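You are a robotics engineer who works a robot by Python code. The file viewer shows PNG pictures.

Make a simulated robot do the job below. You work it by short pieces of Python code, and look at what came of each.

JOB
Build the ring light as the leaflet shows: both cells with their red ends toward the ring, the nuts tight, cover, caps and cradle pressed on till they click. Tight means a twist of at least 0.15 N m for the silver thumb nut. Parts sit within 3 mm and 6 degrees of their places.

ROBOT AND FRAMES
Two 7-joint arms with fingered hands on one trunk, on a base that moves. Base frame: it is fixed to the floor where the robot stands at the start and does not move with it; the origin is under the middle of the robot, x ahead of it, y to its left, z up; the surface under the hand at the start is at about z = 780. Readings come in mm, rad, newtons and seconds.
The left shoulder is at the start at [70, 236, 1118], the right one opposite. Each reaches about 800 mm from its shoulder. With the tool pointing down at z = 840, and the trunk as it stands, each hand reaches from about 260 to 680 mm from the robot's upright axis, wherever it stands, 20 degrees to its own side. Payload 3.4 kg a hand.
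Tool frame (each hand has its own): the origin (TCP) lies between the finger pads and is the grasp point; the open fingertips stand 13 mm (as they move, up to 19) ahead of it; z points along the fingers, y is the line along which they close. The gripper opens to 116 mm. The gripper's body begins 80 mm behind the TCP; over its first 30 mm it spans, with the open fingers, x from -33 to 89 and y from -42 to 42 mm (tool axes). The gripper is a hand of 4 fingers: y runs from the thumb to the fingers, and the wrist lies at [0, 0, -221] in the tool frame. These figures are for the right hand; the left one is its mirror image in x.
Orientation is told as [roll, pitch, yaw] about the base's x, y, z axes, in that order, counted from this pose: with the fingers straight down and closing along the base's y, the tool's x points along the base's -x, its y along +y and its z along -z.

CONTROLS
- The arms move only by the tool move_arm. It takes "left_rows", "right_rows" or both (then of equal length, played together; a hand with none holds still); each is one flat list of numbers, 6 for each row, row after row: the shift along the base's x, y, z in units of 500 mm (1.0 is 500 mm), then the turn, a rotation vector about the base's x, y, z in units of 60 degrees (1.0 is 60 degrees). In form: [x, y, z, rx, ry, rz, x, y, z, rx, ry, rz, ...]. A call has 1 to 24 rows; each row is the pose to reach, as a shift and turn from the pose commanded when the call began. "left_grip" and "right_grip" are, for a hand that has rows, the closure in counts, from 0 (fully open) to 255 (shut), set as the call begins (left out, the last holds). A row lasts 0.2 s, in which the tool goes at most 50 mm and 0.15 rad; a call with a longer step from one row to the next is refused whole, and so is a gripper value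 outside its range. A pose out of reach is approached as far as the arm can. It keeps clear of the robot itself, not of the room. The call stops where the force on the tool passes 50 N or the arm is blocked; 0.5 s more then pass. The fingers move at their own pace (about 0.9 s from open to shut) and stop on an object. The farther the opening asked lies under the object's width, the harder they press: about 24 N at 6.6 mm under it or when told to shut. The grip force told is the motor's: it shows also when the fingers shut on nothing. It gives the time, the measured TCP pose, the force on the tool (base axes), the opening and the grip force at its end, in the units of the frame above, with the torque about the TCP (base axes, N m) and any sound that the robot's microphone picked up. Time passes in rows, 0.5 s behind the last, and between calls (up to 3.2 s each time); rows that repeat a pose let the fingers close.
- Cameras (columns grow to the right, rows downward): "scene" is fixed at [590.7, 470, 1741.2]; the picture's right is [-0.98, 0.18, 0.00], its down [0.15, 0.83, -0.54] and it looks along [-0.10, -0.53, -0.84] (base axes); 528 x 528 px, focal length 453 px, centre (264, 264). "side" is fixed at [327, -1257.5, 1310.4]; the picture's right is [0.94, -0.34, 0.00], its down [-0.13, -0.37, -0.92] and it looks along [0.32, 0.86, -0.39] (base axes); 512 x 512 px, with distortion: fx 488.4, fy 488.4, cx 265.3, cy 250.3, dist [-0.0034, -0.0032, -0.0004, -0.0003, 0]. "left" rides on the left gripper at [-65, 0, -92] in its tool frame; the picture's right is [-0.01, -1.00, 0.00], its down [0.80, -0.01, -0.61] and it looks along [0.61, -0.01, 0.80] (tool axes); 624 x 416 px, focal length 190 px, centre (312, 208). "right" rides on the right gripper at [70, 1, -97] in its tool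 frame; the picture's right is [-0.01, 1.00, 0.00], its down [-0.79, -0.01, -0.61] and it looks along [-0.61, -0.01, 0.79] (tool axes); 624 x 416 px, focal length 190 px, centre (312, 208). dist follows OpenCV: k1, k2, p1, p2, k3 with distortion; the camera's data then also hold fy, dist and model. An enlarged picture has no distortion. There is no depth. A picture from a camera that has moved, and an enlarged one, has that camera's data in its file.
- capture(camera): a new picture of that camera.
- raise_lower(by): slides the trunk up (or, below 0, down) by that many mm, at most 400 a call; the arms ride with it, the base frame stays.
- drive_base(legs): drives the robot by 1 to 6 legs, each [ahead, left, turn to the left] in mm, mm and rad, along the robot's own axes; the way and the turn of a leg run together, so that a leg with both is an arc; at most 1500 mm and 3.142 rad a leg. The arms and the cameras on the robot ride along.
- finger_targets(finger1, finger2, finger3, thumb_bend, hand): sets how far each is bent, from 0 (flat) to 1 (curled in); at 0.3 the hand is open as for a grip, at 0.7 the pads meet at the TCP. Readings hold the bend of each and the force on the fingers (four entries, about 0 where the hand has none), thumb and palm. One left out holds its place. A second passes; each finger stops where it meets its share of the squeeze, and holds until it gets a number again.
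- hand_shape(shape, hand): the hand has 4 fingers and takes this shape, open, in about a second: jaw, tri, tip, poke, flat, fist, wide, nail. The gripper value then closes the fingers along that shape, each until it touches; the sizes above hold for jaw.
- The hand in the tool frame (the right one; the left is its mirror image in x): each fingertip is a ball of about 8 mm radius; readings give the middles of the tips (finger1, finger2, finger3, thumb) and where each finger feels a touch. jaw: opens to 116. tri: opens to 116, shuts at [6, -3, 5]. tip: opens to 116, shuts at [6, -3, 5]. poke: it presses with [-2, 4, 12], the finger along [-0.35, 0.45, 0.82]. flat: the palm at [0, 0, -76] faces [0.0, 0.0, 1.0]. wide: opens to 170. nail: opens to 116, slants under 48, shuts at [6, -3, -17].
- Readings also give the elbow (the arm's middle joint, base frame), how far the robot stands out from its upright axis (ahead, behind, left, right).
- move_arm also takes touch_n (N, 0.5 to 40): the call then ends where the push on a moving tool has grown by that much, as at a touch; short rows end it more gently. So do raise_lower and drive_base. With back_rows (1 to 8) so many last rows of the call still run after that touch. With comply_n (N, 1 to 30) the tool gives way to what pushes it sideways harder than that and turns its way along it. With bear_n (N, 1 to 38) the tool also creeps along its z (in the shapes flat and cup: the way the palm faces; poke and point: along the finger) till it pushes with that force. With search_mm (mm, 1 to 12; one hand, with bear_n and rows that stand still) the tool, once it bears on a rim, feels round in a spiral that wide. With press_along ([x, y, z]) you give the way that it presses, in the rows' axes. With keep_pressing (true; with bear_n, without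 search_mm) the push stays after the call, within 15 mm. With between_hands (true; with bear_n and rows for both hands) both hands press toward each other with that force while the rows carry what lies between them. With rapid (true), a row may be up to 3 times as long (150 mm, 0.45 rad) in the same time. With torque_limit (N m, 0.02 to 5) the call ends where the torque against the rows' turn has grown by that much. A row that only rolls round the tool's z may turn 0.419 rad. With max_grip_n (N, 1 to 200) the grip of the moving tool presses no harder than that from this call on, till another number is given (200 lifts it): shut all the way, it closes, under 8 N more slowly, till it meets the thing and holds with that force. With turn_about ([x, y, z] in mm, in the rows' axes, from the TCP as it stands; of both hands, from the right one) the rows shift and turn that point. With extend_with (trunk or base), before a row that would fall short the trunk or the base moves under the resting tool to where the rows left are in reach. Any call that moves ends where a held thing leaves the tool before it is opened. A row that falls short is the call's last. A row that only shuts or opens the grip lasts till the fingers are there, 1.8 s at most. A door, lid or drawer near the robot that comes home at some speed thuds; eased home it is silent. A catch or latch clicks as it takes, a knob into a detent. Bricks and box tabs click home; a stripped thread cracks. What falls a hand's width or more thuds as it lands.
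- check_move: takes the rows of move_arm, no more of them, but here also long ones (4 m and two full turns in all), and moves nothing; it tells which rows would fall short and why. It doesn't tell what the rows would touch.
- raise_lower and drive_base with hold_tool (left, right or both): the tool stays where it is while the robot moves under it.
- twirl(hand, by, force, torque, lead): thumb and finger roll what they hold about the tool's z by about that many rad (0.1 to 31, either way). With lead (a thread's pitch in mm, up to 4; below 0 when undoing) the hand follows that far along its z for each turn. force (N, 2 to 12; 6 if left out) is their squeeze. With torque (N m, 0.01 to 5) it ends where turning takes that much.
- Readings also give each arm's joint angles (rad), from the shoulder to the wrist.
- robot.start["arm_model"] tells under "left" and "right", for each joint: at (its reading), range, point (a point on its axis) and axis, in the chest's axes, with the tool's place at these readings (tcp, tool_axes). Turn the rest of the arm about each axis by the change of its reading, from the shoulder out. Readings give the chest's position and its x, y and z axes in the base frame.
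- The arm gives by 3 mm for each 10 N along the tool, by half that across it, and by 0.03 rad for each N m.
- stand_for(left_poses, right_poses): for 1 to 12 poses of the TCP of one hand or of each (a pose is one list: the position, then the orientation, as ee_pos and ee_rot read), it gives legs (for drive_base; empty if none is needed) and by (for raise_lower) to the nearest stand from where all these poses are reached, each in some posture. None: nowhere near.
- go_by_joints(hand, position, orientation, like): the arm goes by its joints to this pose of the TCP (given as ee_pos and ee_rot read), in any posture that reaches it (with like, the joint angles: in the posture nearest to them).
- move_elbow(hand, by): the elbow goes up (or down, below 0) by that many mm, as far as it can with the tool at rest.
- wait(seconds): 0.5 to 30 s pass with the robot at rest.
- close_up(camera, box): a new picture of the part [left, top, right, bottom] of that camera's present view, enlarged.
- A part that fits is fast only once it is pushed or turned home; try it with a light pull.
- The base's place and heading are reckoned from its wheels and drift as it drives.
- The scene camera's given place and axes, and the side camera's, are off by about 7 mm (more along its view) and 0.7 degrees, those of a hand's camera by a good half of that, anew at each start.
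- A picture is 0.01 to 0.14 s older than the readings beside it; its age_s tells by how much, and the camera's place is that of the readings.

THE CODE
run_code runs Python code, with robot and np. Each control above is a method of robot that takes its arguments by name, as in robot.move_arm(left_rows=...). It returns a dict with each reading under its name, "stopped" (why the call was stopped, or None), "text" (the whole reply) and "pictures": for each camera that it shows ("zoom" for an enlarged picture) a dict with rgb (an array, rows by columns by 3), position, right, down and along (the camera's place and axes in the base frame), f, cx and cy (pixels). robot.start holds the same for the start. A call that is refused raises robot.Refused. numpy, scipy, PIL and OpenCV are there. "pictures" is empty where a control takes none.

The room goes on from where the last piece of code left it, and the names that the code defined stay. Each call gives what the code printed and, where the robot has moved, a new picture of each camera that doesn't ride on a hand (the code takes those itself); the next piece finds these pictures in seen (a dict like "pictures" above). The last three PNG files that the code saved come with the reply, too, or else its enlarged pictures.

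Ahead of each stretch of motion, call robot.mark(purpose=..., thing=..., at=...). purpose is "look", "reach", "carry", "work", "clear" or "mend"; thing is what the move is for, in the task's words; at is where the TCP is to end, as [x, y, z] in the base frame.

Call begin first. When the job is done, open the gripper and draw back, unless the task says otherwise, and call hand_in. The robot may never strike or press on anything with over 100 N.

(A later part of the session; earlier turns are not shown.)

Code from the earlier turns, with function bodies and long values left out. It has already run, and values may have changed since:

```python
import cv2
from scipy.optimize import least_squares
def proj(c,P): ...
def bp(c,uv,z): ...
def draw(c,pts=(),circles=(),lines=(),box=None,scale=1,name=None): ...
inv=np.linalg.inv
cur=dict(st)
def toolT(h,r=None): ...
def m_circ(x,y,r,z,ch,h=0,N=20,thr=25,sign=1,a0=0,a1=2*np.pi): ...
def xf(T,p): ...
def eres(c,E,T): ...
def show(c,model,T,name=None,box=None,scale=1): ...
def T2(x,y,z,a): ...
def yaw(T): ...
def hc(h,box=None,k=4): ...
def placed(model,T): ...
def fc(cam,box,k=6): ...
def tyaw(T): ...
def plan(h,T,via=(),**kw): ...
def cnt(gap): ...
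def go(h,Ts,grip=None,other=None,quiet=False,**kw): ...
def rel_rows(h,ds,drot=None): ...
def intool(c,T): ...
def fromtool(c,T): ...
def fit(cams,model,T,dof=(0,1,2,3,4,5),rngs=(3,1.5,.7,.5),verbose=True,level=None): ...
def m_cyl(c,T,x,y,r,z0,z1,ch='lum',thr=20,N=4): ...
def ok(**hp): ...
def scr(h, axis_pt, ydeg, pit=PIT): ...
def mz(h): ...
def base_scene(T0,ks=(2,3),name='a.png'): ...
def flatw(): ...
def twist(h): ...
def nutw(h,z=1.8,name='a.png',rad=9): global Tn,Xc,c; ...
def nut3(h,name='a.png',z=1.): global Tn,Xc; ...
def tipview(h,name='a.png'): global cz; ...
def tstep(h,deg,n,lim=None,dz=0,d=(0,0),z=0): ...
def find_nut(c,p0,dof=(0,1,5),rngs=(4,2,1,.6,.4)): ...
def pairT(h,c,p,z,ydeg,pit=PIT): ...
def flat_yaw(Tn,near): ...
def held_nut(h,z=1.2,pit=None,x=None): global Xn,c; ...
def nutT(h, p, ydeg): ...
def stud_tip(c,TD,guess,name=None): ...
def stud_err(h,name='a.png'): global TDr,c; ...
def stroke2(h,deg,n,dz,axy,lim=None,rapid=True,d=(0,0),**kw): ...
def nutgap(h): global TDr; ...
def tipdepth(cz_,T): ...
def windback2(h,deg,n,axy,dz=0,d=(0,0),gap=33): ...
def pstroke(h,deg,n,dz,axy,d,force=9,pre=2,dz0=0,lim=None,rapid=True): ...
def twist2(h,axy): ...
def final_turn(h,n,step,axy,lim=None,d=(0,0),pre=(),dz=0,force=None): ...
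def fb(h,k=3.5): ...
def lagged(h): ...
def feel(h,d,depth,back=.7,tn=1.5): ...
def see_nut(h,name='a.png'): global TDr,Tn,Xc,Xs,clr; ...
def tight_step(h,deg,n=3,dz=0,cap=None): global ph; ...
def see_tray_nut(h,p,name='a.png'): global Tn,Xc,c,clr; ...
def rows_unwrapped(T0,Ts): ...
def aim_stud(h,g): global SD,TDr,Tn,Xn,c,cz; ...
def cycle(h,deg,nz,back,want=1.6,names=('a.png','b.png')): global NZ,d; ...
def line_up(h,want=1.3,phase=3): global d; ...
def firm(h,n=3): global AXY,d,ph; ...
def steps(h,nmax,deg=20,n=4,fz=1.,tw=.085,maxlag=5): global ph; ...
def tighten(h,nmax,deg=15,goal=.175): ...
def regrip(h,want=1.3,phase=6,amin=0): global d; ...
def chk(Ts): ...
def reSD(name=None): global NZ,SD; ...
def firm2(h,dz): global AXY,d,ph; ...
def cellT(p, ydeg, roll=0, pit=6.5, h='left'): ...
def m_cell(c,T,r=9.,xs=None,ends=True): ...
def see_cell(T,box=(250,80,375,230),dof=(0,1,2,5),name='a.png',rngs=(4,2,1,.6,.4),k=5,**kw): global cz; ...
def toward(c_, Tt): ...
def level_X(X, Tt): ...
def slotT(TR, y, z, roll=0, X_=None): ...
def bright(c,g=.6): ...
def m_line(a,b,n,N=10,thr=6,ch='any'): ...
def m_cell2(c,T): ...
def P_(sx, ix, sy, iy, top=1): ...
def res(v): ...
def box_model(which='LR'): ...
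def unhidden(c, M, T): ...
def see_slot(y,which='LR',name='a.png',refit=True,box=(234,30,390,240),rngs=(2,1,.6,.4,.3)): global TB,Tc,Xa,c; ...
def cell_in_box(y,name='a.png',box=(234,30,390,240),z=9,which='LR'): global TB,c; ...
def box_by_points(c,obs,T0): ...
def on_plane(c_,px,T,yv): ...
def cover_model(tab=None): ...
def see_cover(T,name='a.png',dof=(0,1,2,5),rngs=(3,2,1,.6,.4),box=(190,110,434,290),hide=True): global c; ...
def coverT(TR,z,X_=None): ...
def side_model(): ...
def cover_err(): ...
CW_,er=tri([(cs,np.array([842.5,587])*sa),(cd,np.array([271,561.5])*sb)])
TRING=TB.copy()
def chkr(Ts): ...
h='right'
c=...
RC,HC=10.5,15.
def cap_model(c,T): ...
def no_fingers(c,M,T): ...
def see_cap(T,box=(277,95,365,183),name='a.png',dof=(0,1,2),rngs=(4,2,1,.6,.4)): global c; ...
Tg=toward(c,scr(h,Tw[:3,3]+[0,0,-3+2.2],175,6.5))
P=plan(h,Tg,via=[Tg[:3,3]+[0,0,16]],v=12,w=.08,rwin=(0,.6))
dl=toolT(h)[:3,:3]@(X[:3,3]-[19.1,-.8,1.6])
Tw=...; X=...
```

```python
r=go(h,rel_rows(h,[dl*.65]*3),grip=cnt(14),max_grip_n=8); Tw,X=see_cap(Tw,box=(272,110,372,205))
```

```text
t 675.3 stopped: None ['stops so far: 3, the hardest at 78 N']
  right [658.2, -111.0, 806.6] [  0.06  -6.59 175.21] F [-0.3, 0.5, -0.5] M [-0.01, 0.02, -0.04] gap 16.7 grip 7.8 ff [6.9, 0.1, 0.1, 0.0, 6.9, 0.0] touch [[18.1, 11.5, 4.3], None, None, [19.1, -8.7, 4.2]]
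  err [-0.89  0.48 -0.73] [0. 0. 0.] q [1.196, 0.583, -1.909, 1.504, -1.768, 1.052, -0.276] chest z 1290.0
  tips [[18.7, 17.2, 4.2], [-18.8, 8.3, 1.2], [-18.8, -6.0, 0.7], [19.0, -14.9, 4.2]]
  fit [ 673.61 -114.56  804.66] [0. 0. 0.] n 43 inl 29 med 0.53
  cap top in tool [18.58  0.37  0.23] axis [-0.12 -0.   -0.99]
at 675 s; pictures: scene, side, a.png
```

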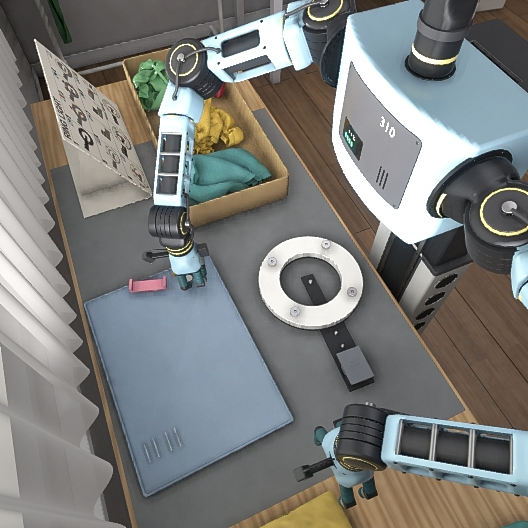

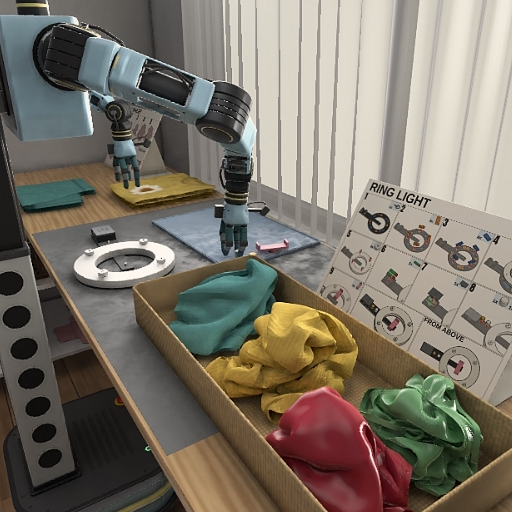

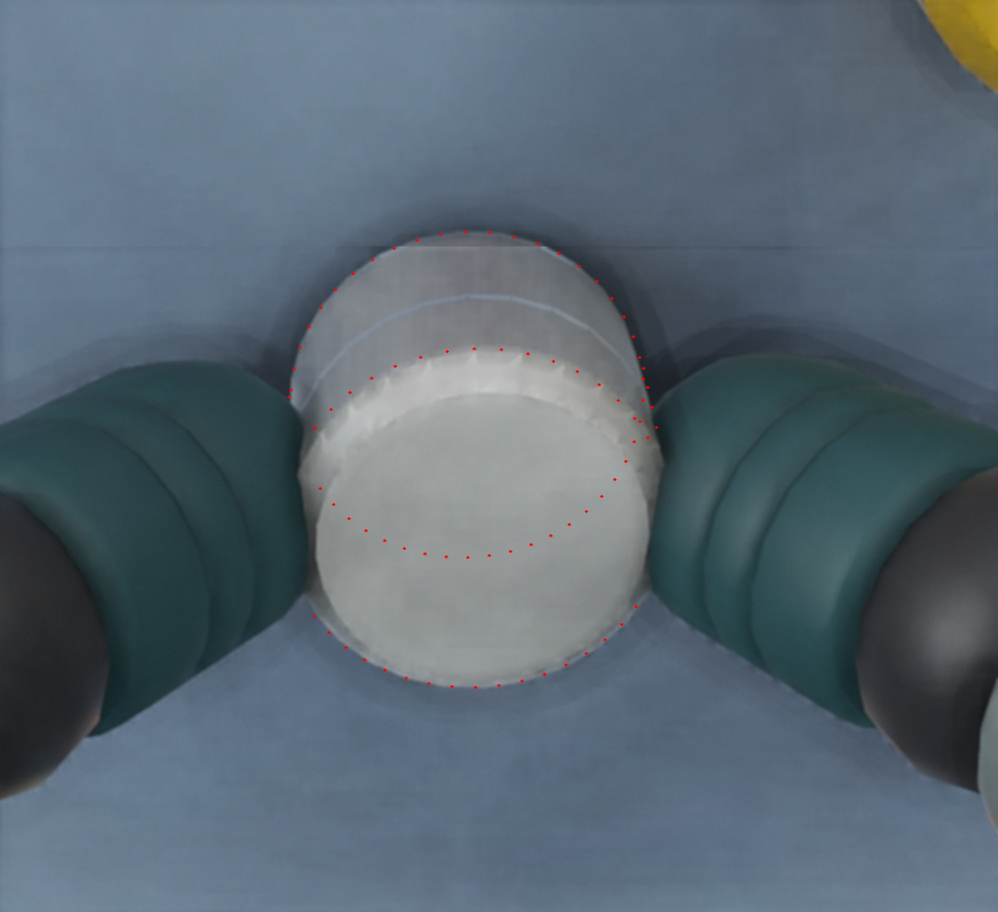

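```python
for px in[(481,394),(317,548),(648,540),(475,347)]: print(xf(inv(Tw),bp(c,np.array(px)/1.6,Tw[2,3])).round(2))
Xw0=X.copy()
robot.mark(purpose='carry',thing='white cap',at=[366,103,802])
r=go(h,rel_rows(h,[[0,0,3],[0,0,10],[-1,.5,19],[-4,2,28]]))
c_=hc(h,(272,110,372,205),6); Tw,X=see_cap(fromtool(c_,X),box=(272,110,372,205),rngs=(1.5,1,.6,.4))
```

```text
[ 8.34 -0.85  0.  ]
[0.33 8.48 0.  ]
[-0.95 -9.17  0.  ]
[10.87 -0.72  0.  ]
t 676.7 stopped: None ['stops so far: 3, the hardest at 78 N']
  right [653.4, -108.3, 835.6] [  0.06  -6.59 175.21] F [-0.3, 0.0, 0.6] M [0.0, 0.03, 0.02] gap 15.1 grip 5.2 ff [4.7, 0.0, 0.0, 0.1, 4.6, 0.1] touch [[18.2, 11.0, 4.2], None, None, [18.1, -9.5, 4.7]]
  err [ 0.8 -0.7 -1. ] [0. 0. 0.] q [1.246, 0.632, -1.895, 1.611, -1.765, 1.105, -0.232] chest z 1290.0
  tips [[18.7, 17.2, 4.2], [-18.7, 10.6, 2.1], [-18.4, -7.8, 2.2], [19.0, -15.6, 4.6]]
  fit [ 669.25 -113.68  830.53] [-0.07 -0.12 -0.04] n 39 inl 27 med 0.36
  cap top in tool [18.21  0.17  2.07] axis [-0.12 -0.   -0.99]
at 677 s; pictures: scene, side, a.png
```

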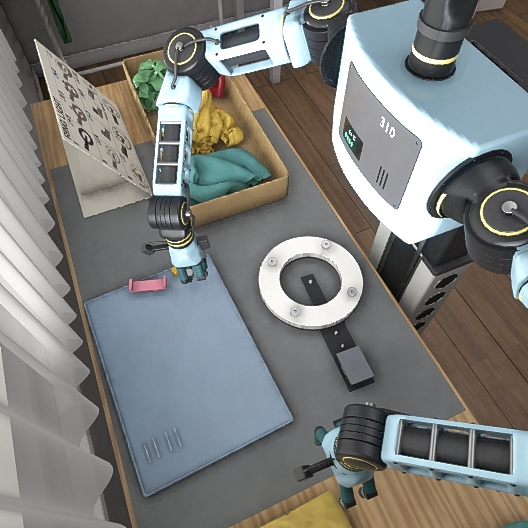

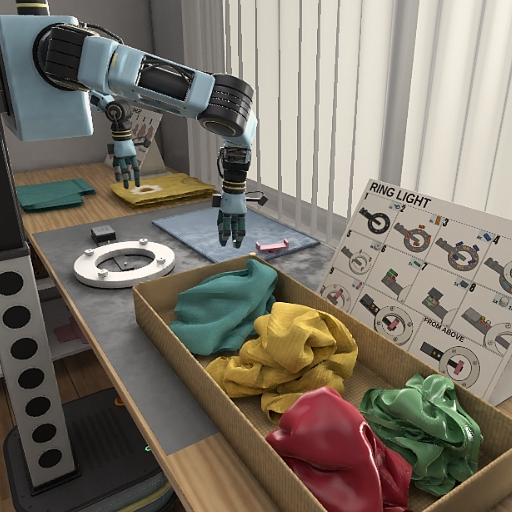

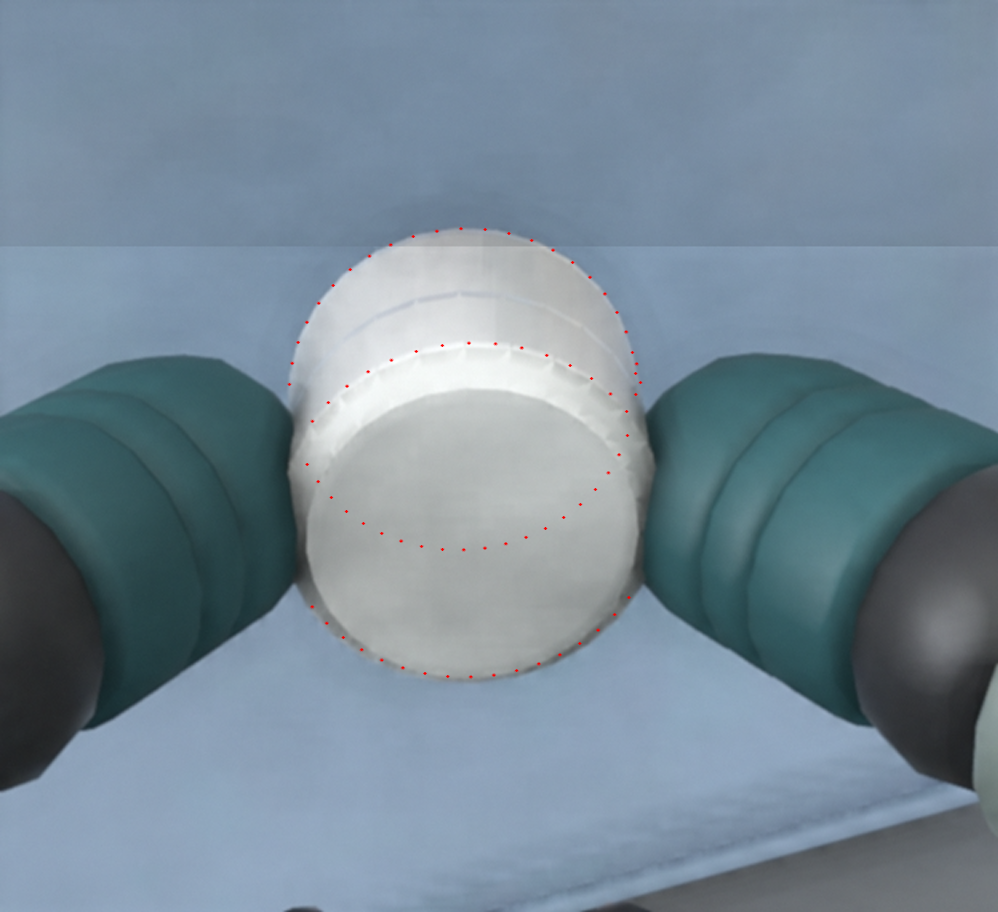

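```python
Xn=X.copy(); Xn[:3,3]=[18.4,.2,1.2]
def capT(p,ydeg):
    Ti=inv(Xn); return T2(p[0],p[1],p[2],np.radians(ydeg)-tyaw(Ti))@Ti
pin=xf(TRING,np.array([144,0,0.])); Th=capT([pin[0],pin[1],784.9+HC+38],99.6); p0=toolT(h)[:3,3]
P=plan(h,Th,via=[(p0+Th[:3,3])/2+[0,0,22]],v=32,rwin=(0,.9)); print(len(P),ok(right=P),min(T[2,3] for T in P))
r=go(h,P,grip=cnt(11),max_grip_n=8)
c=bright(hc(h,(208,40,436,220),5),.7); draw(c,name='a.png')
```

```text
14 ok 836.9743858339218
t 680.0 stopped: None ['stops so far: 3, the hardest at 78 N']
  right [359.1, 103.4, 840.3] [ 0.   -6.59 99.47] F [-0.1, -0.1, -0.3] M [0.05, -0.04, -0.01] gap 13.1 grip 8.4 ff [7.5, 0.2, 0.1, 0.0, 7.5, 0.1] touch [[18.2, 11.7, 3.5], None, None, [19.2, -8.8, 4.7]]
  err [ 1.39 -0.73  0.92] [ 0.05 -0.01  0.14] q [0.791, -0.058, -1.862, 1.742, -2.424, 1.421, 1.986] chest z 1291.2
  tips [[18.7, 17.2, 4.2], [-18.5, 8.0, 2.5], [-18.7, -5.4, 0.9], [19.0, -15.6, 4.6]]
at 680 s; pictures: scene, side, a.png
```

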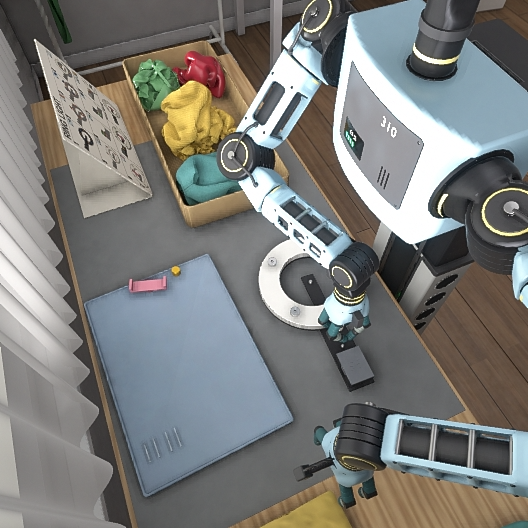

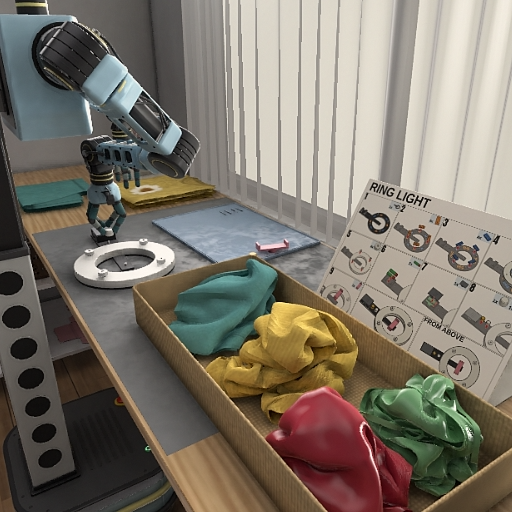

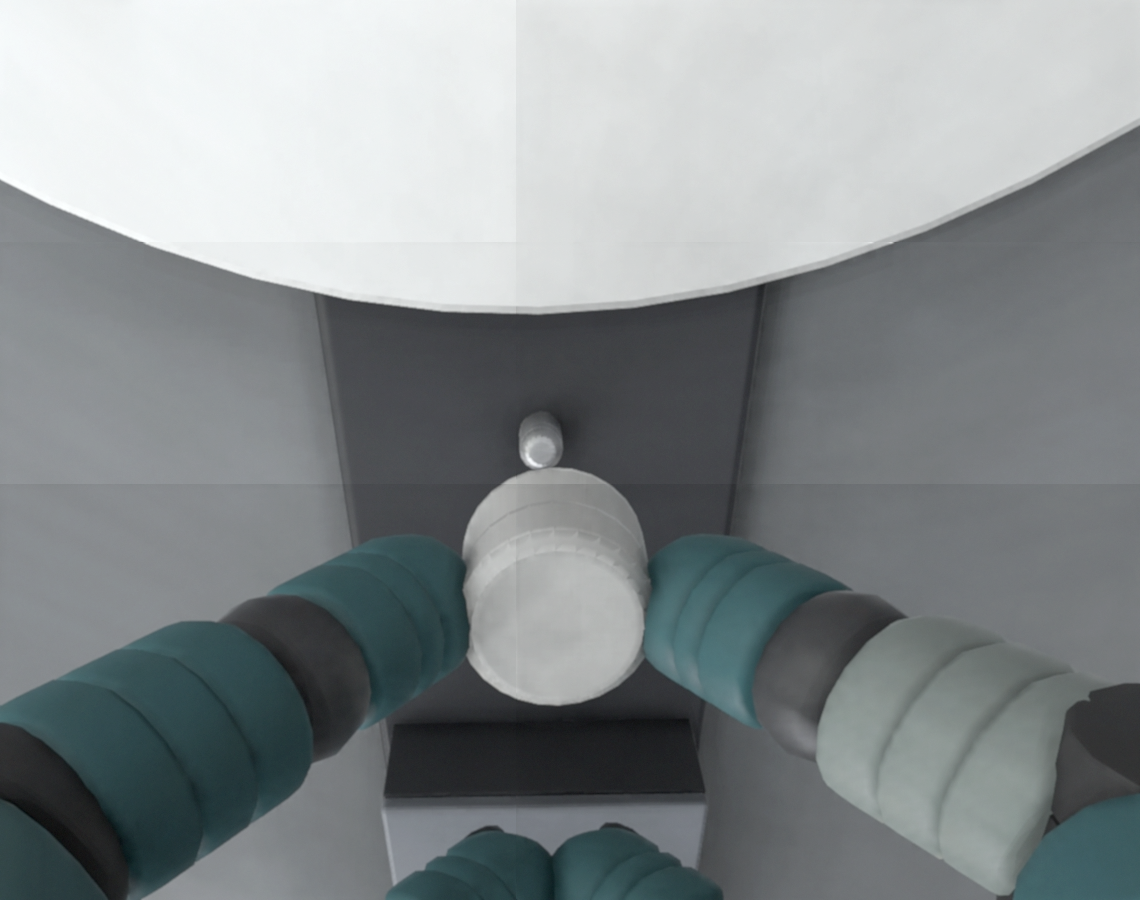

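```python
def handle_model():
    m=[m_circ(0,0,124.4,17.1,'any',N=40,thr=20,a0=-.42,a1=.42),m_line([195.95,-25,20],[195.95,25,20],[1,0,0],14,thr=10),m_line([195.95,-25,0],[195.95,25,0],[1,0,0],14,thr=4)]
    for s in(-1,1): m+=[m_line([128,s*30,-.6],[158,s*30,-.6],[0,s,0],14,thr=4),m_line([195.95,s*27,1.5],[195.95,s*27,18.5],[0,s,0],8,thr=5)]
    return m
def pin_model(x): return [m_circ(x,0,3.0,5.0,'any',h='far',N=24,thr=12),m_circ(x,0,3.05,.2,'any',h='near',N=24,thr=8)]
pts=[([195.95,-27,20],(384,797)),([195.95,27,20],(706,793)),([195.95,-27,0],(394,723)),([195.95,27,0],(690,719)),([144,0,6.2],(541,450)),([124.4,0,17.1],(541,314))]
def pts_fit(c,pts,T0):
    def res(v): T=T2(*v); return np.concatenate([proj(c,xf(T,np.array(P_,float)))-np.array(p) for P_,p in pts])
    s=least_squares(res,[*T0[:3,3],yaw(T0)],loss='soft_l1'); print(s.x[:3],np.degrees(s.x[3]),res(s.x).round(1)); return T2(*s.x)
TB=pts_fit(c,pts,TRING)
M=handle_model()+pin_model(144); TB,E=fit(c,M,TB,dof=(0,1,2,5),rngs=(1,.6,.4))
r_=eres(c,E[0],TB); print([(int(g_),np.median(r_[E[0][:,7]==g_]).round(1)) for g_ in np.unique(E[0][:,7])])
Tp,_=fit(c,pin_model(144),TB,dof=(0,1),rngs=(1,.6,.4)); print('pin in ring frame',xf(inv(TB)@Tp,np.array([144,0,0.])))
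show(c,M,TB,'a.png')
```

```text
[383.95 -57.16 783.92] 99.88451256097662 [-1.5  0.2  0.4 -1.8 -0.5  1.3  0.4 -0.4 -0.2 -1.8  0.7  3. ]
  fit [383.83 -57.6  784.17] [ 0.    0.   99.94] n 116 inl 84 med 0.51
[(0, np.float64(0.1)), (1, np.float64(-2.5)), (2, np.float64(-0.3)), (3, np.float64(0.5)), (4, np.float64(-0.9)), (5, np.float64(0.3)), (6, np.float64(-0.8)), (7, np.float64(-2.1)), (8, np.float64(2.1))]
  fit [384.01 -56.85 784.17] [ 0.    0.   99.94] n 22 inl 12 med 0.8
pin in ring frame [144.71  -0.31   0.  ]
at 680 s; pictures: a.png
```

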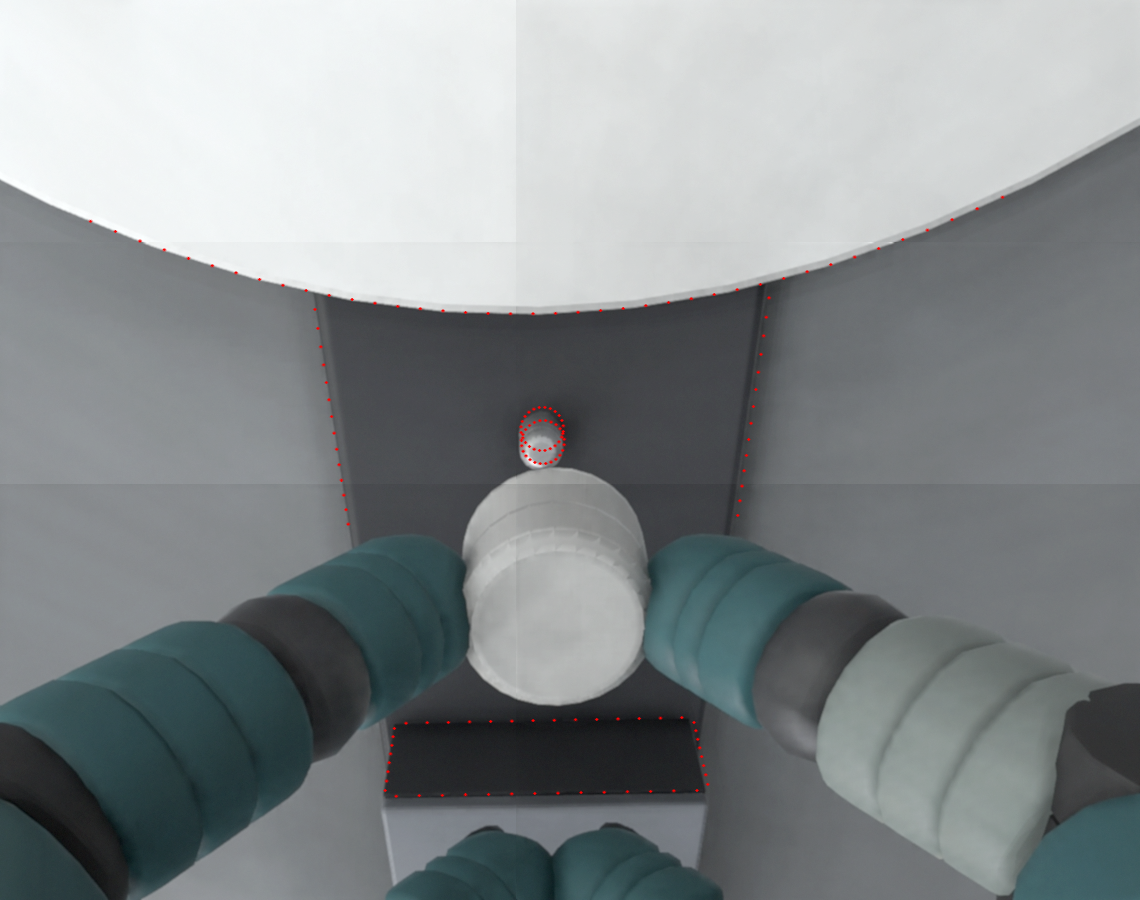

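```python
PINP=np.array([144.6,-.25,0.])
def cap_err(P0,name='a.png',box=(208,40,436,230),fitcap=True,model=None):
    global c,TB,Xn
    if fitcap:
        c_=hc(h,(272,110,372,205),6); T=fromtool(c_,Xn); T=T2(*T[:3,3],0); T,X_=see_cap(T,box=(272,110,372,205),name=None,rngs=(1.5,1,.6,.4)); Xc_=X_[:3,3]
        # keep the depth near its mean, slide along the line of sight
        o=xf(inv(fromtool(c,np.eye(4))),c['position']); s=((Xn[2,3]*.6+Xc_[2]*.4)-o[2])/(Xc_[2]-o[2]); Xn[:3,3]=o+(Xc_-o)*s
    c=bright(hc(h,box,5),.7); M=no_fingers(c,handle_model() if model is None else model,TB); Tc_=fromtool(c,Xn)
    TB,_=fit(c,M,TB,dof=(0,1,5),rngs=(3,2),verbose=False); TB,_=fit(c,M,TB,dof=(0,1,2,5),rngs=(1,.6,.4))
    b=xf(inv(TB)@Tc_,np.array([0,0,-HC])); e=b-P0; print('  cap bottom - pin foot (ring axes)',e,'tilt',np.degrees(Tc_[:2,2]),'in tool',Xn[:3,3])
    if name: show(c,placed(M,TB)+placed(cap_model(c,Tc_)[:2],Tc_),np.eye(4),name)
    return e
e=cap_err(PINP,name=None)
dl=-(TB[:3,:3]@(e-[0,0,9.]))
r=go(h,rel_rows(h,[dl*[.5,.5,.15],dl*[1,1,.5],dl*[1,1,.85],dl])); e=cap_err(PINP)
```

```text
fit [358.59  83.91 837.88] [0. 0. 0.] n 38 inl 35 med 0.24
  cap top in tool [18.75  0.36  0.58] axis [-0.12 -0.   -0.99]
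  fit [383.87 -57.71 784.52] [ 0.    0.   99.98] n 105 inl 74 med 0.36
  cap bottom - pin foot (ring axes) [-0.53  0.59 38.01] tilt [-0.13 -0.01] in tool [18.58  0.38  0.95]
t 681.2 stopped: None ['stops so far: 3, the hardest at 78 N']
  right [360.0, 105.3, 812.4] [ 0.   -6.7  99.58] F [-0.1, 0.0, -0.4] M [0.0, 0.02, 0.01] gap 13.1 grip 7.7 ff [7.4, 0.0, 0.0, 0.1, 7.5, 0.1] touch [[18.3, 11.8, 3.3], None, None, [19.0, -8.5, 4.8]]
  err [-0.41 -1.28 -1.11] [-0.11 -0.02 -0.11] q [0.754, -0.068, -1.895, 1.649, -2.456, 1.346, 1.958] chest z 1291.2
  tips [[18.7, 17.2, 4.2], [-18.5, 8.0, 2.5], [-18.7, -5.4, 0.9], [19.0, -15.6, 4.6]]
  fit [359.31  86.52 808.8 ] [0. 0. 0.] n 38 inl 35 med 0.18
  cap top in tool [18.74  0.38  0.57] axis [-0.12 -0.   -0.99]
  fit [384.62 -56.26 782.39] [ 0.    0.   99.93] n 80 inl 66 med 0.33
  cap bottom - pin foot (ring axes) [ 0.56  0.56 11.19] tilt [-0.05 -0.11] in tool [18.64  0.39  0.8 ]
at 681 s; pictures: scene, side, a.png
```

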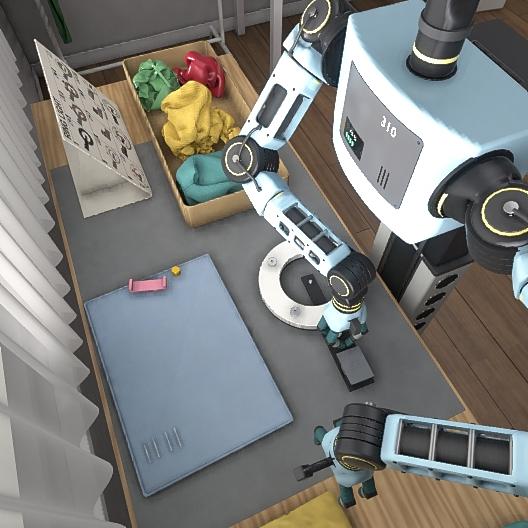

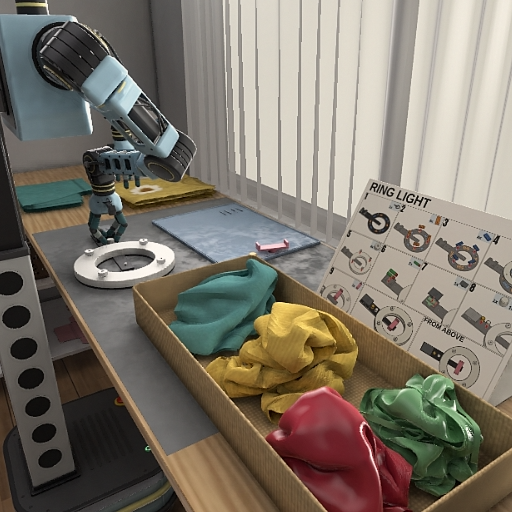

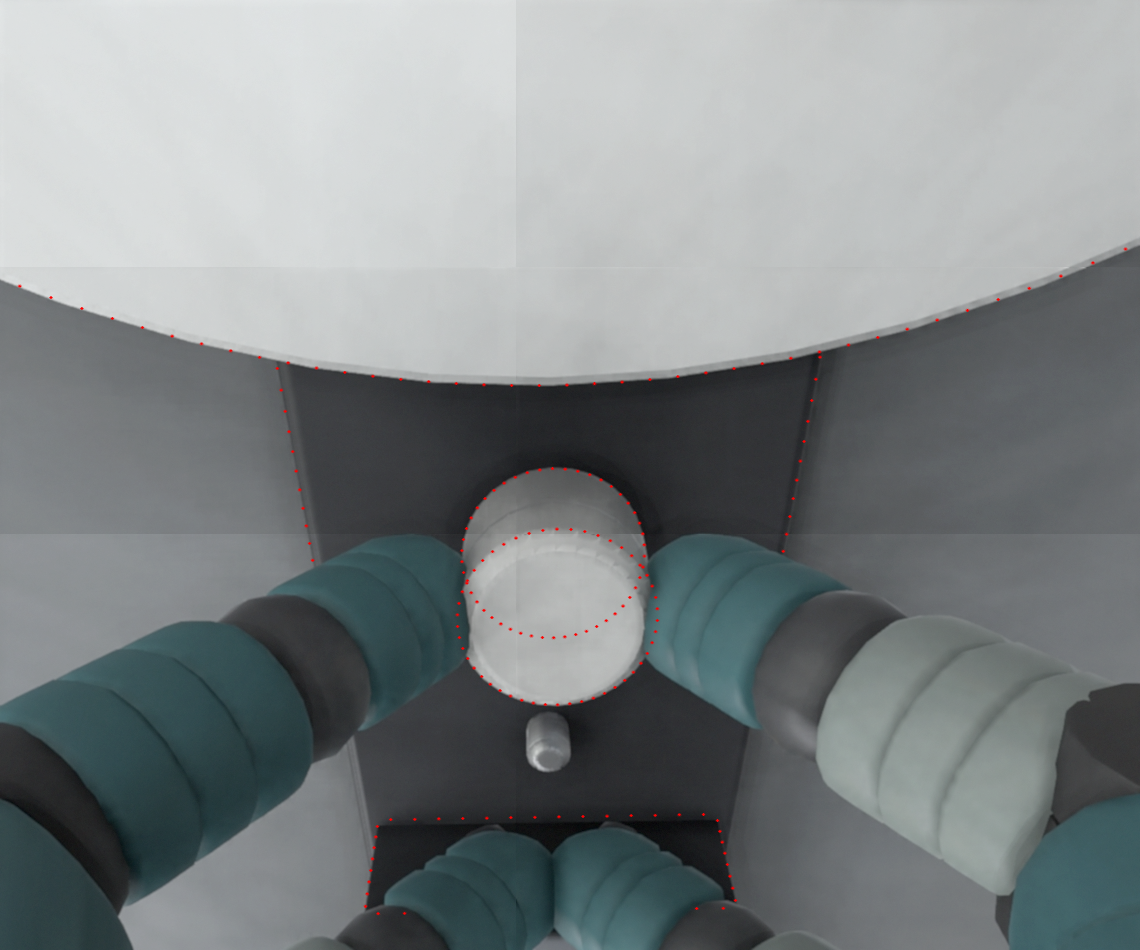

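```python
TB=pts_fit(c,[([195.95,-27,0],(378,826)),([195.95,27,0],(720,820)),([177.5,-.2,6.2],(549,757)),([124.4,0,17.1],(551,386)),([128,-30,-.6],(280,385)),([128,30,-.6],(820,377))][:4],TB)
M=no_fingers(c,handle_model(),TB); TB,E=fit(c,M,TB,dof=(0,1,2,5),rngs=(.6,.4,.3)); r_=eres(c,E[0],TB); print([(int(g_),np.median(r_[E[0][:,7]==g_]).round(1)) for g_ in np.unique(E[0][:,7])])
Tp,_=fit(c,pin_model(177),TB,dof=(0,1),rngs=(1,.6,.4)); p2=xf(inv(TB)@Tp,np.array([177,0,0.])); print('pin2 in ring frame',p2)
Tc_=fromtool(c,Xn); b=xf(inv(TB)@Tc_,np.array([0,0,-HC])); print('cap bottom',b,'- pin',b-PINP,'| by pin2',b-(p2-[33,0,0]))
show(c,placed(M,TB)+placed(pin_model(177),Tp),np.eye(4),'a.png')
```

```text
[385.74 -56.71 784.45] 100.29466668049577 [ 0.1  0.6  0.2 -0.7 -0.9  0.1  0.3  0. ]
  fit [384.72 -57.04 784.52] [ 0.    0.   99.99] n 86 inl 68 med 0.37
[(0, np.float64(0.1)), (2, np.float64(-0.1)), (3, np.float64(2.6)), (4, np.float64(-0.0)), (5, np.float64(-0.1)), (6, np.float64(3.4))]
  fit [384.67 -55.78 784.52] [ 0.    0.   99.99] n 19 inl 11 med 0.33
pin2 in ring frame [178.25  -0.17   0.  ]
cap bottom [145.95   0.11   9.06] - pin [1.35 0.36 9.06] | by pin2 [0.7  0.28 9.06]
at 681 s; pictures: a.png
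```

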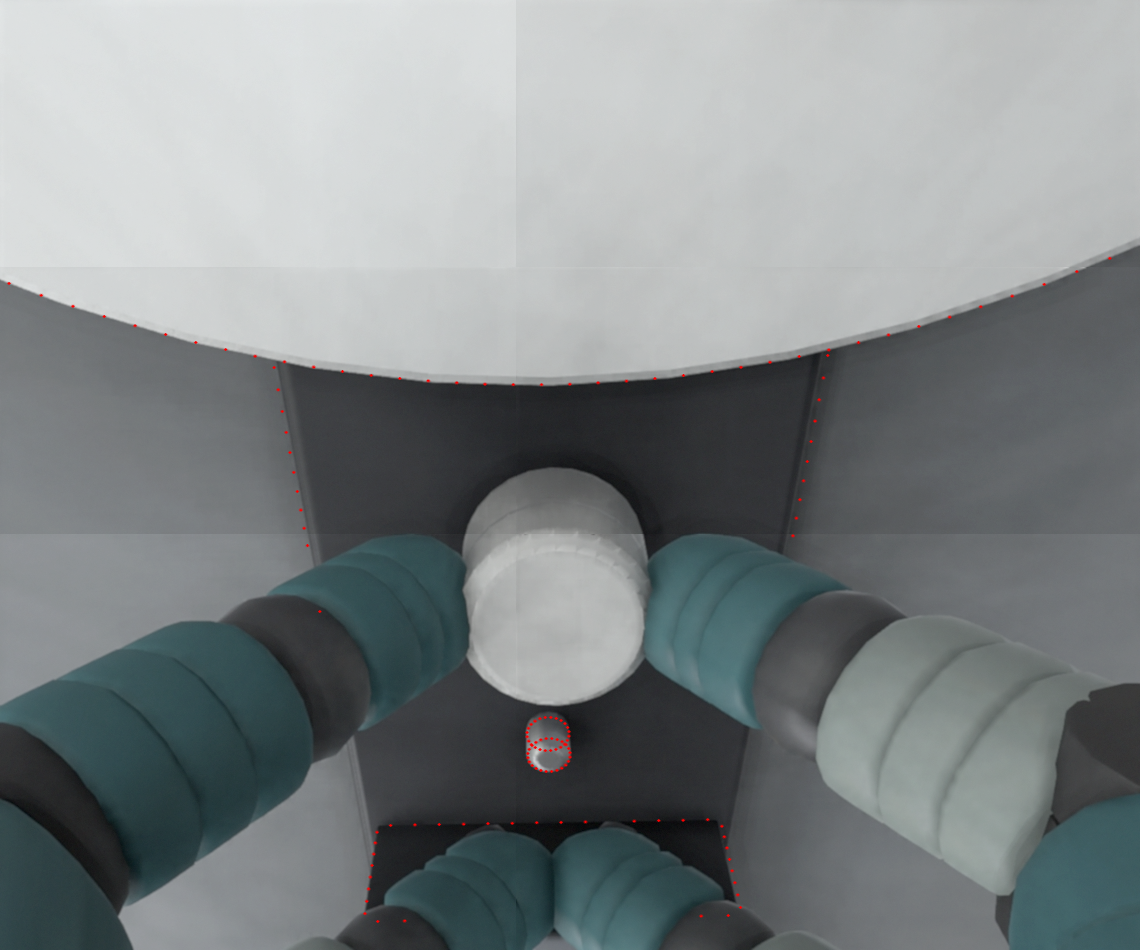

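```python
dl=TB[:3,:3]@[-1.1,-.35,0]
robot.mark(purpose='work',thing='white cap',at=[360,104,803])
r=go(h,rel_rows(h,[dl+[0,0,z] for z in(-.7,-2,-3.5,-5,-6.5,-8,-9.2,-10.2)]),touch_n=3.5)
def cap_pic(name='a.png',box=(232,90,412,230)):
    global c
    c=bright(hc(h,box,6),.7); show(c,placed(handle_model(),TB)+placed(cap_model(c,fromtool(c,Xn))[:2],fromtool(c,Xn)),np.eye(4),name)
cap_pic()
```

```text
t 683.3 stopped: stopped in row 8 (right hand): the force on the tool changed by as much as was asked; the commanded pose now lies on the row's line, as far along as the tool got ['stops so far: 3, the hardest at 78 N']
  right [360.6, 103.6, 805.1] [ 0.11 -6.7  99.47] F [-1.5, -1.2, 1.1] M [-0.03, 0.0, 0.01] gap 13.1 grip 7.7 ff [8.7, 0.0, 0.0, 0.0, 7.7, 0.0] touch [[18.6, 12.4, 4.0], None, None, [18.8, -8.5, 4.8]]
  err [-0.06  0.68 -2.9 ] [ 0.02 -0.11  0.1 ] q [0.747, -0.065, -1.901, 1.634, -2.461, 1.33, 1.951] chest z 1291.2
  tips [[18.7, 17.2, 4.2], [-18.5, 8.0, 2.5], [-18.7, -5.4, 0.9], [19.0, -14.1, 4.8]]
at 683 s; pictures: scene, side, a.png
```

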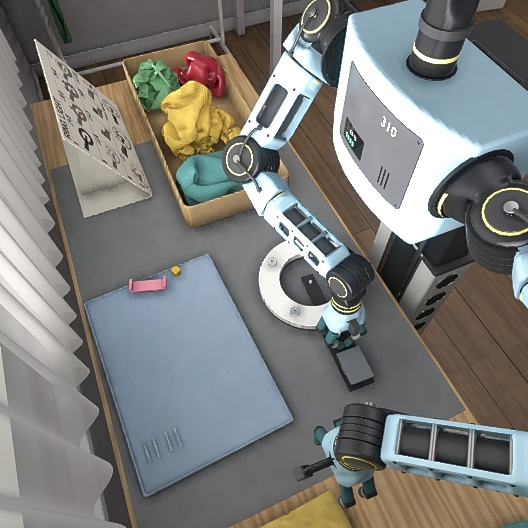

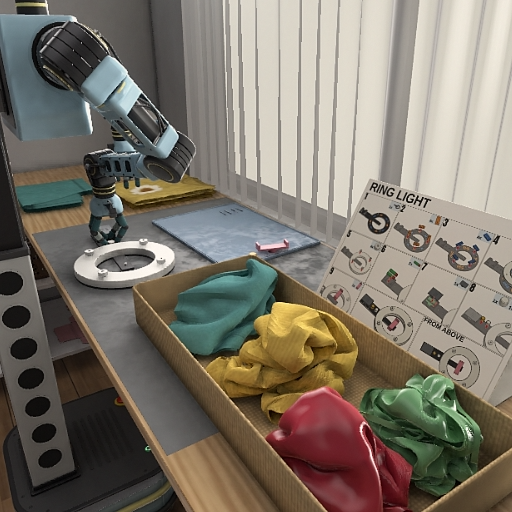

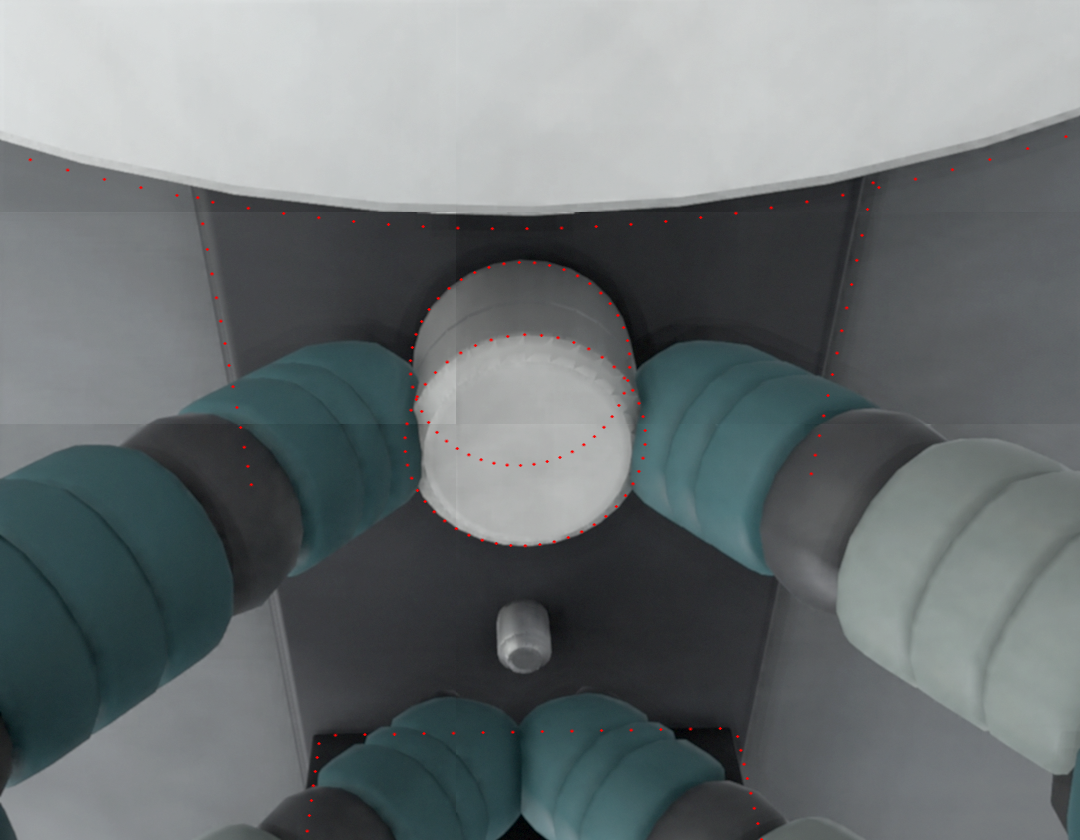

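```python
def cap_now(P0):
    global TB
    M=no_fingers(c,[g_ for i,g_ in enumerate(handle_model()) if i in(0,2,4,6)]+[m_line([128,s*29.7,-.6],[190,s*29.7,-.6],[0,s,0],20,thr=4) for s in(-1,1)],TB)
    TB,_=fit(c,M,TB,dof=(0,1,2,5),rngs=(2.5,1.5,1,.6,.4,.3)); b=xf(inv(TB)@fromtool(c,Xn),np.array([0,0,-HC])); print('  cap bottom - pin foot',b-P0); return b-P0,M
e,M=cap_now(PINP); show(c,M,TB,'a.png')
cd=fc('side',(90,225,125,252),6); draw(cd,scale=1.6,name='b.png')
```

```text
fit [385.4  -57.99 784.57] [ 0.    0.   99.87] n 70 inl 52 med 0.41
  cap bottom - pin foot [-0.67 -0.31  3.73]
at 683 s; pictures: a.png, b.png
```

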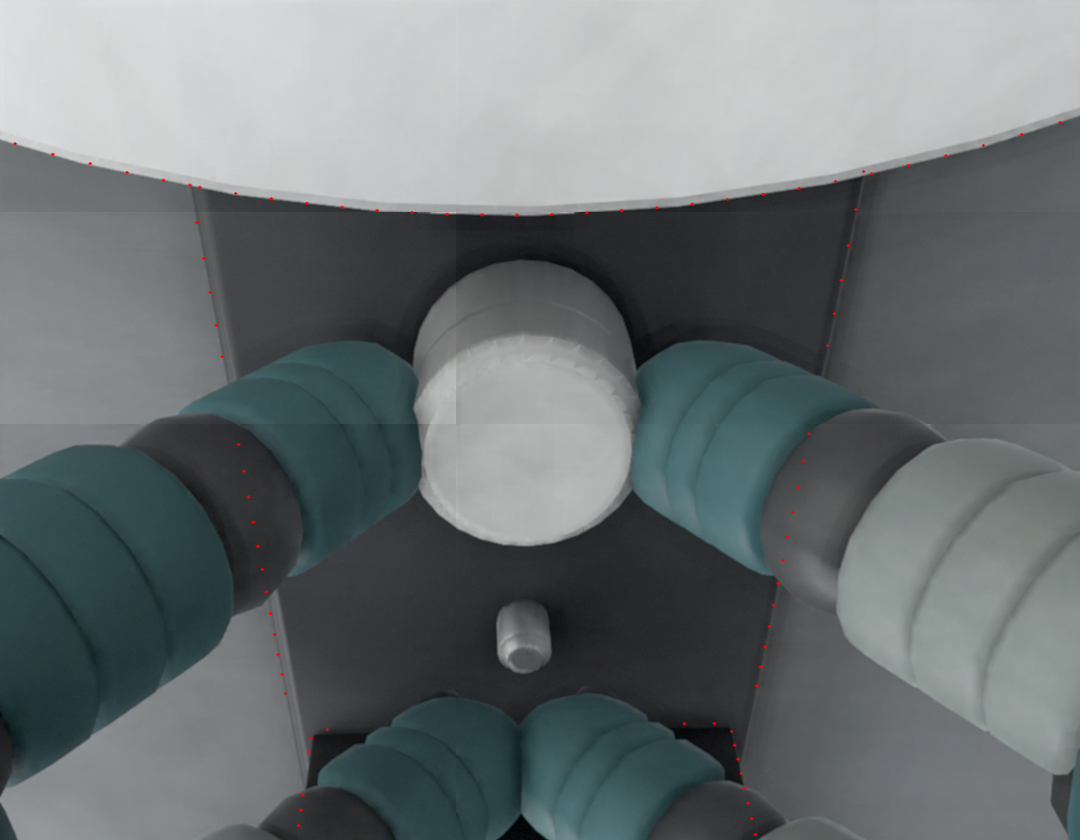

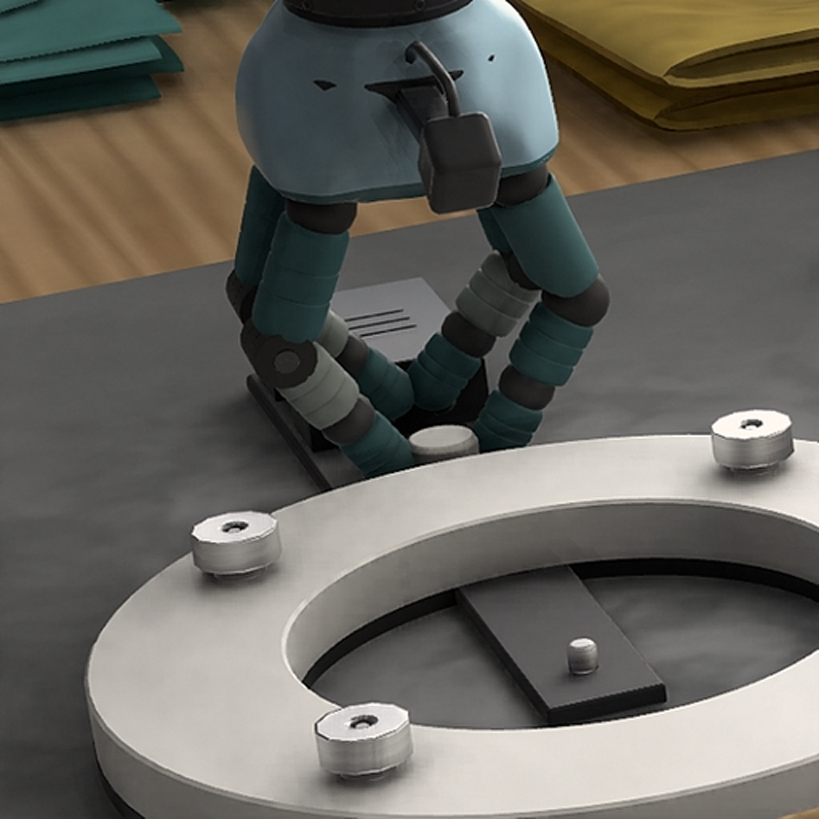

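```python
dl=TB[:3,:3]@[0,.3,0]
r=go(h,rel_rows(h,[dl+[0,0,z] for z in(0,-1,-2,-3,-4,-4.8)]),touch_n=8,grip=cnt(9),max_grip_n=13)
cap_pic(); e,M=cap_now(PINP)
```

```text
t 685.3 stopped: stopped in row 6 (right hand): the force on the tool changed by as much as was asked; the commanded pose now lies on the row's line, as far along as the tool got ['heard: snap', 'stops so far: 3, the hardest at 78 N']
  right [360.8, 103.3, 803.7] [ 0.11 -6.7  99.47] F [-1.6, -1.0, 0.5] M [0.0, 0.0, -0.03] gap 15.2 grip 12.9 ff [14.5, 0.0, 0.0, 0.1, 13.1, 0.0] touch [[19.1, 12.2, 5.0], None, None, [19.6, -8.5, 3.9]]
  err [-0.5   0.25 -3.4 ] [0. 0. 0.] q [0.744, -0.065, -1.904, 1.628, -2.463, 1.326, 1.951] chest z 1291.1
  tips [[18.7, 17.2, 4.2], [-19.3, 7.8, 1.2], [-18.7, -5.4, 0.9], [19.3, -13.4, 3.4]]
  fit [385.1  -57.05 783.14] [ 0.    0.   99.85] n 67 inl 50 med 0.34
  cap bottom - pin foot [-0.81  0.42  1.91]
at 685 s; pictures: scene, side, a.png
```

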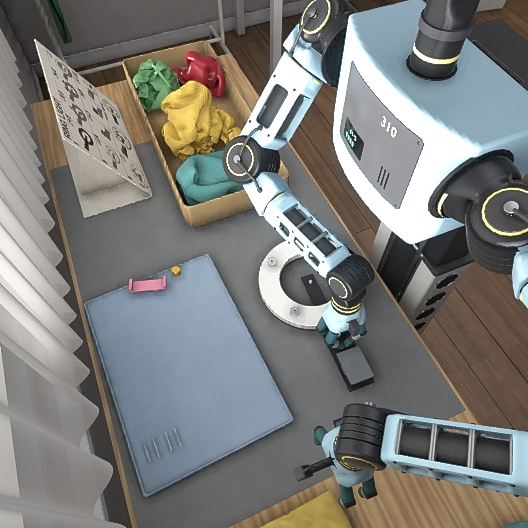

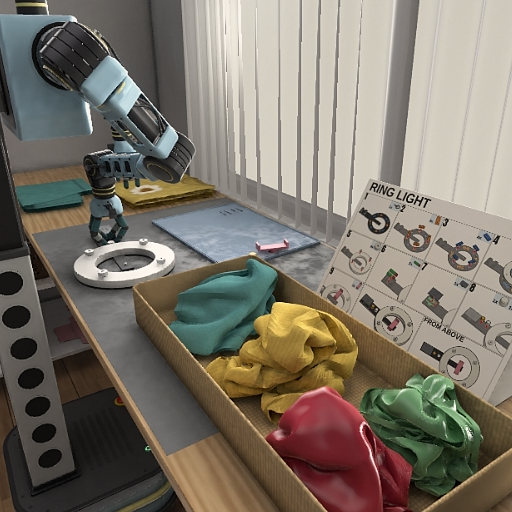

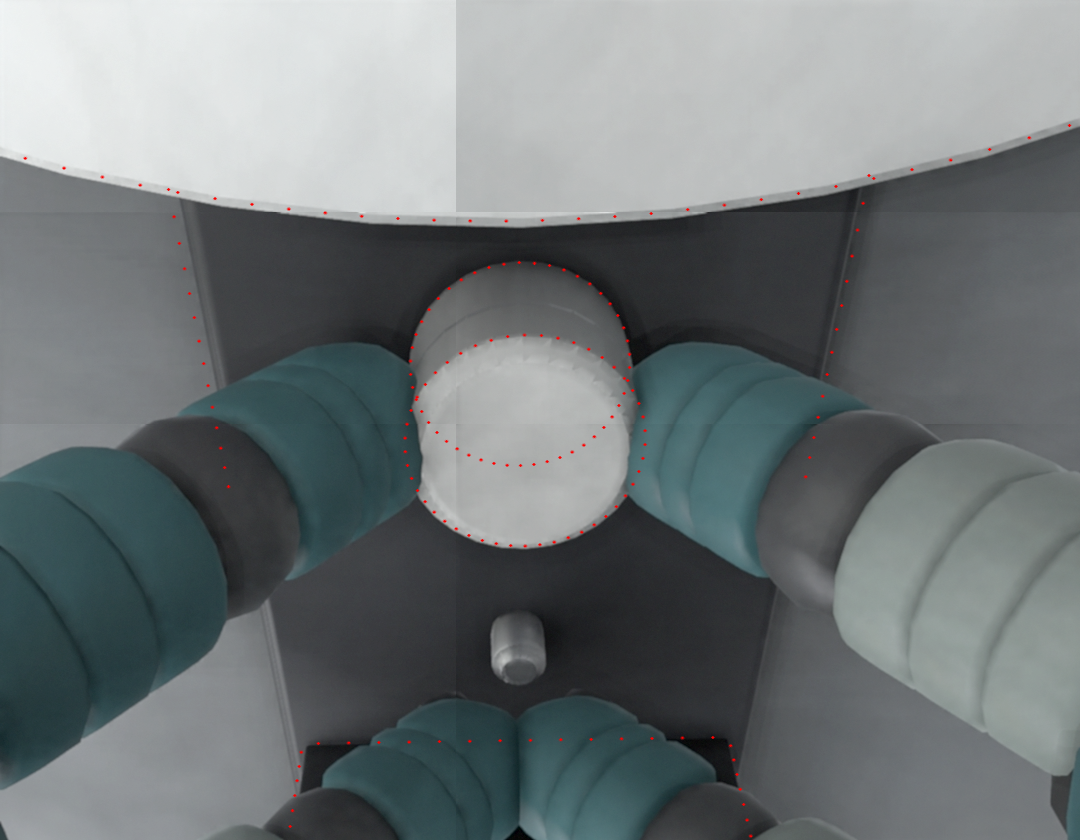

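```python
r=go(h,rel_rows(h,[[-.2,-.1,z] for z in(-1,-2,-2.5)])); cap_pic('b.png'); e,M=cap_now(PINP)
r=go(h,rel_rows(h,[[0,0,z] for z in(2,3.5,4.6,4.6,4.6)])); print(r.get(h+'_mean force')); cap_pic(); e,M=cap_now(PINP)
```

```text
t 686.0 stopped: None ['stops so far: 3, the hardest at 78 N']
  right [361.1, 102.7, 802.8] [ 0.11 -6.7  99.58] F [-1.2, 0.5, 5.1] M [-0.09, 0.01, -0.02] gap 15.2 grip 13.0 ff [14.8, 0.1, 0.1, 0.0, 14.1, 0.1] touch [[19.4, 11.2, 3.7], None, None, [20.0, -8.7, 4.1]]
  err [-0.5  0.5 -1.6] [ 0.   -0.   -0.11] q [0.742, -0.065, -1.904, 1.627, -2.464, 1.323, 1.95] chest z 1291.3
  tips [[18.7, 17.2, 4.2], [-19.3, 7.8, 1.2], [-18.7, -5.4, 0.9], [19.3, -13.4, 3.4]]
  fit [384.49 -57.39 784.54] [ 0.    0.   99.89] n 71 inl 48 med 0.31
  cap bottom - pin foot [-0.95  0.44  1.27]
t 687.0 stopped: None ['stops so far: 3, the hardest at 78 N']
  right [360.6, 102.9, 804.1] [ 0.   -6.82 99.58] F [0.6, 0.8, -3.4] M [0.08, 0.02, 0.0] gap 15.1 grip 12.7 ff [12.6, 0.1, 0.0, 0.0, 13.1, 0.1] touch [[19.2, 10.3, 4.3], None, None, [18.5, -9.3, 4.2]]
  err [ 0.5 -0.2  3.3] [-0.13  0.09  0.01] q [0.744, -0.063, -1.904, 1.634, -2.468, 1.326, 1.953] chest z 1291.1
  tips [[19.5, 15.7, 4.4], [-19.3, 7.8, 1.2], [-18.7, -5.4, 0.9], [19.3, -13.4, 3.4]]
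[-0.26, 0.77, -2.67]
  fit [384.55 -57.61 783.41] [ 0.    0.   99.76] n 67 inl 53 med 0.25
  cap bottom - pin foot [-1.01  0.62  2.35]
at 687 s; pictures: scene, side, b.png, a.png
```

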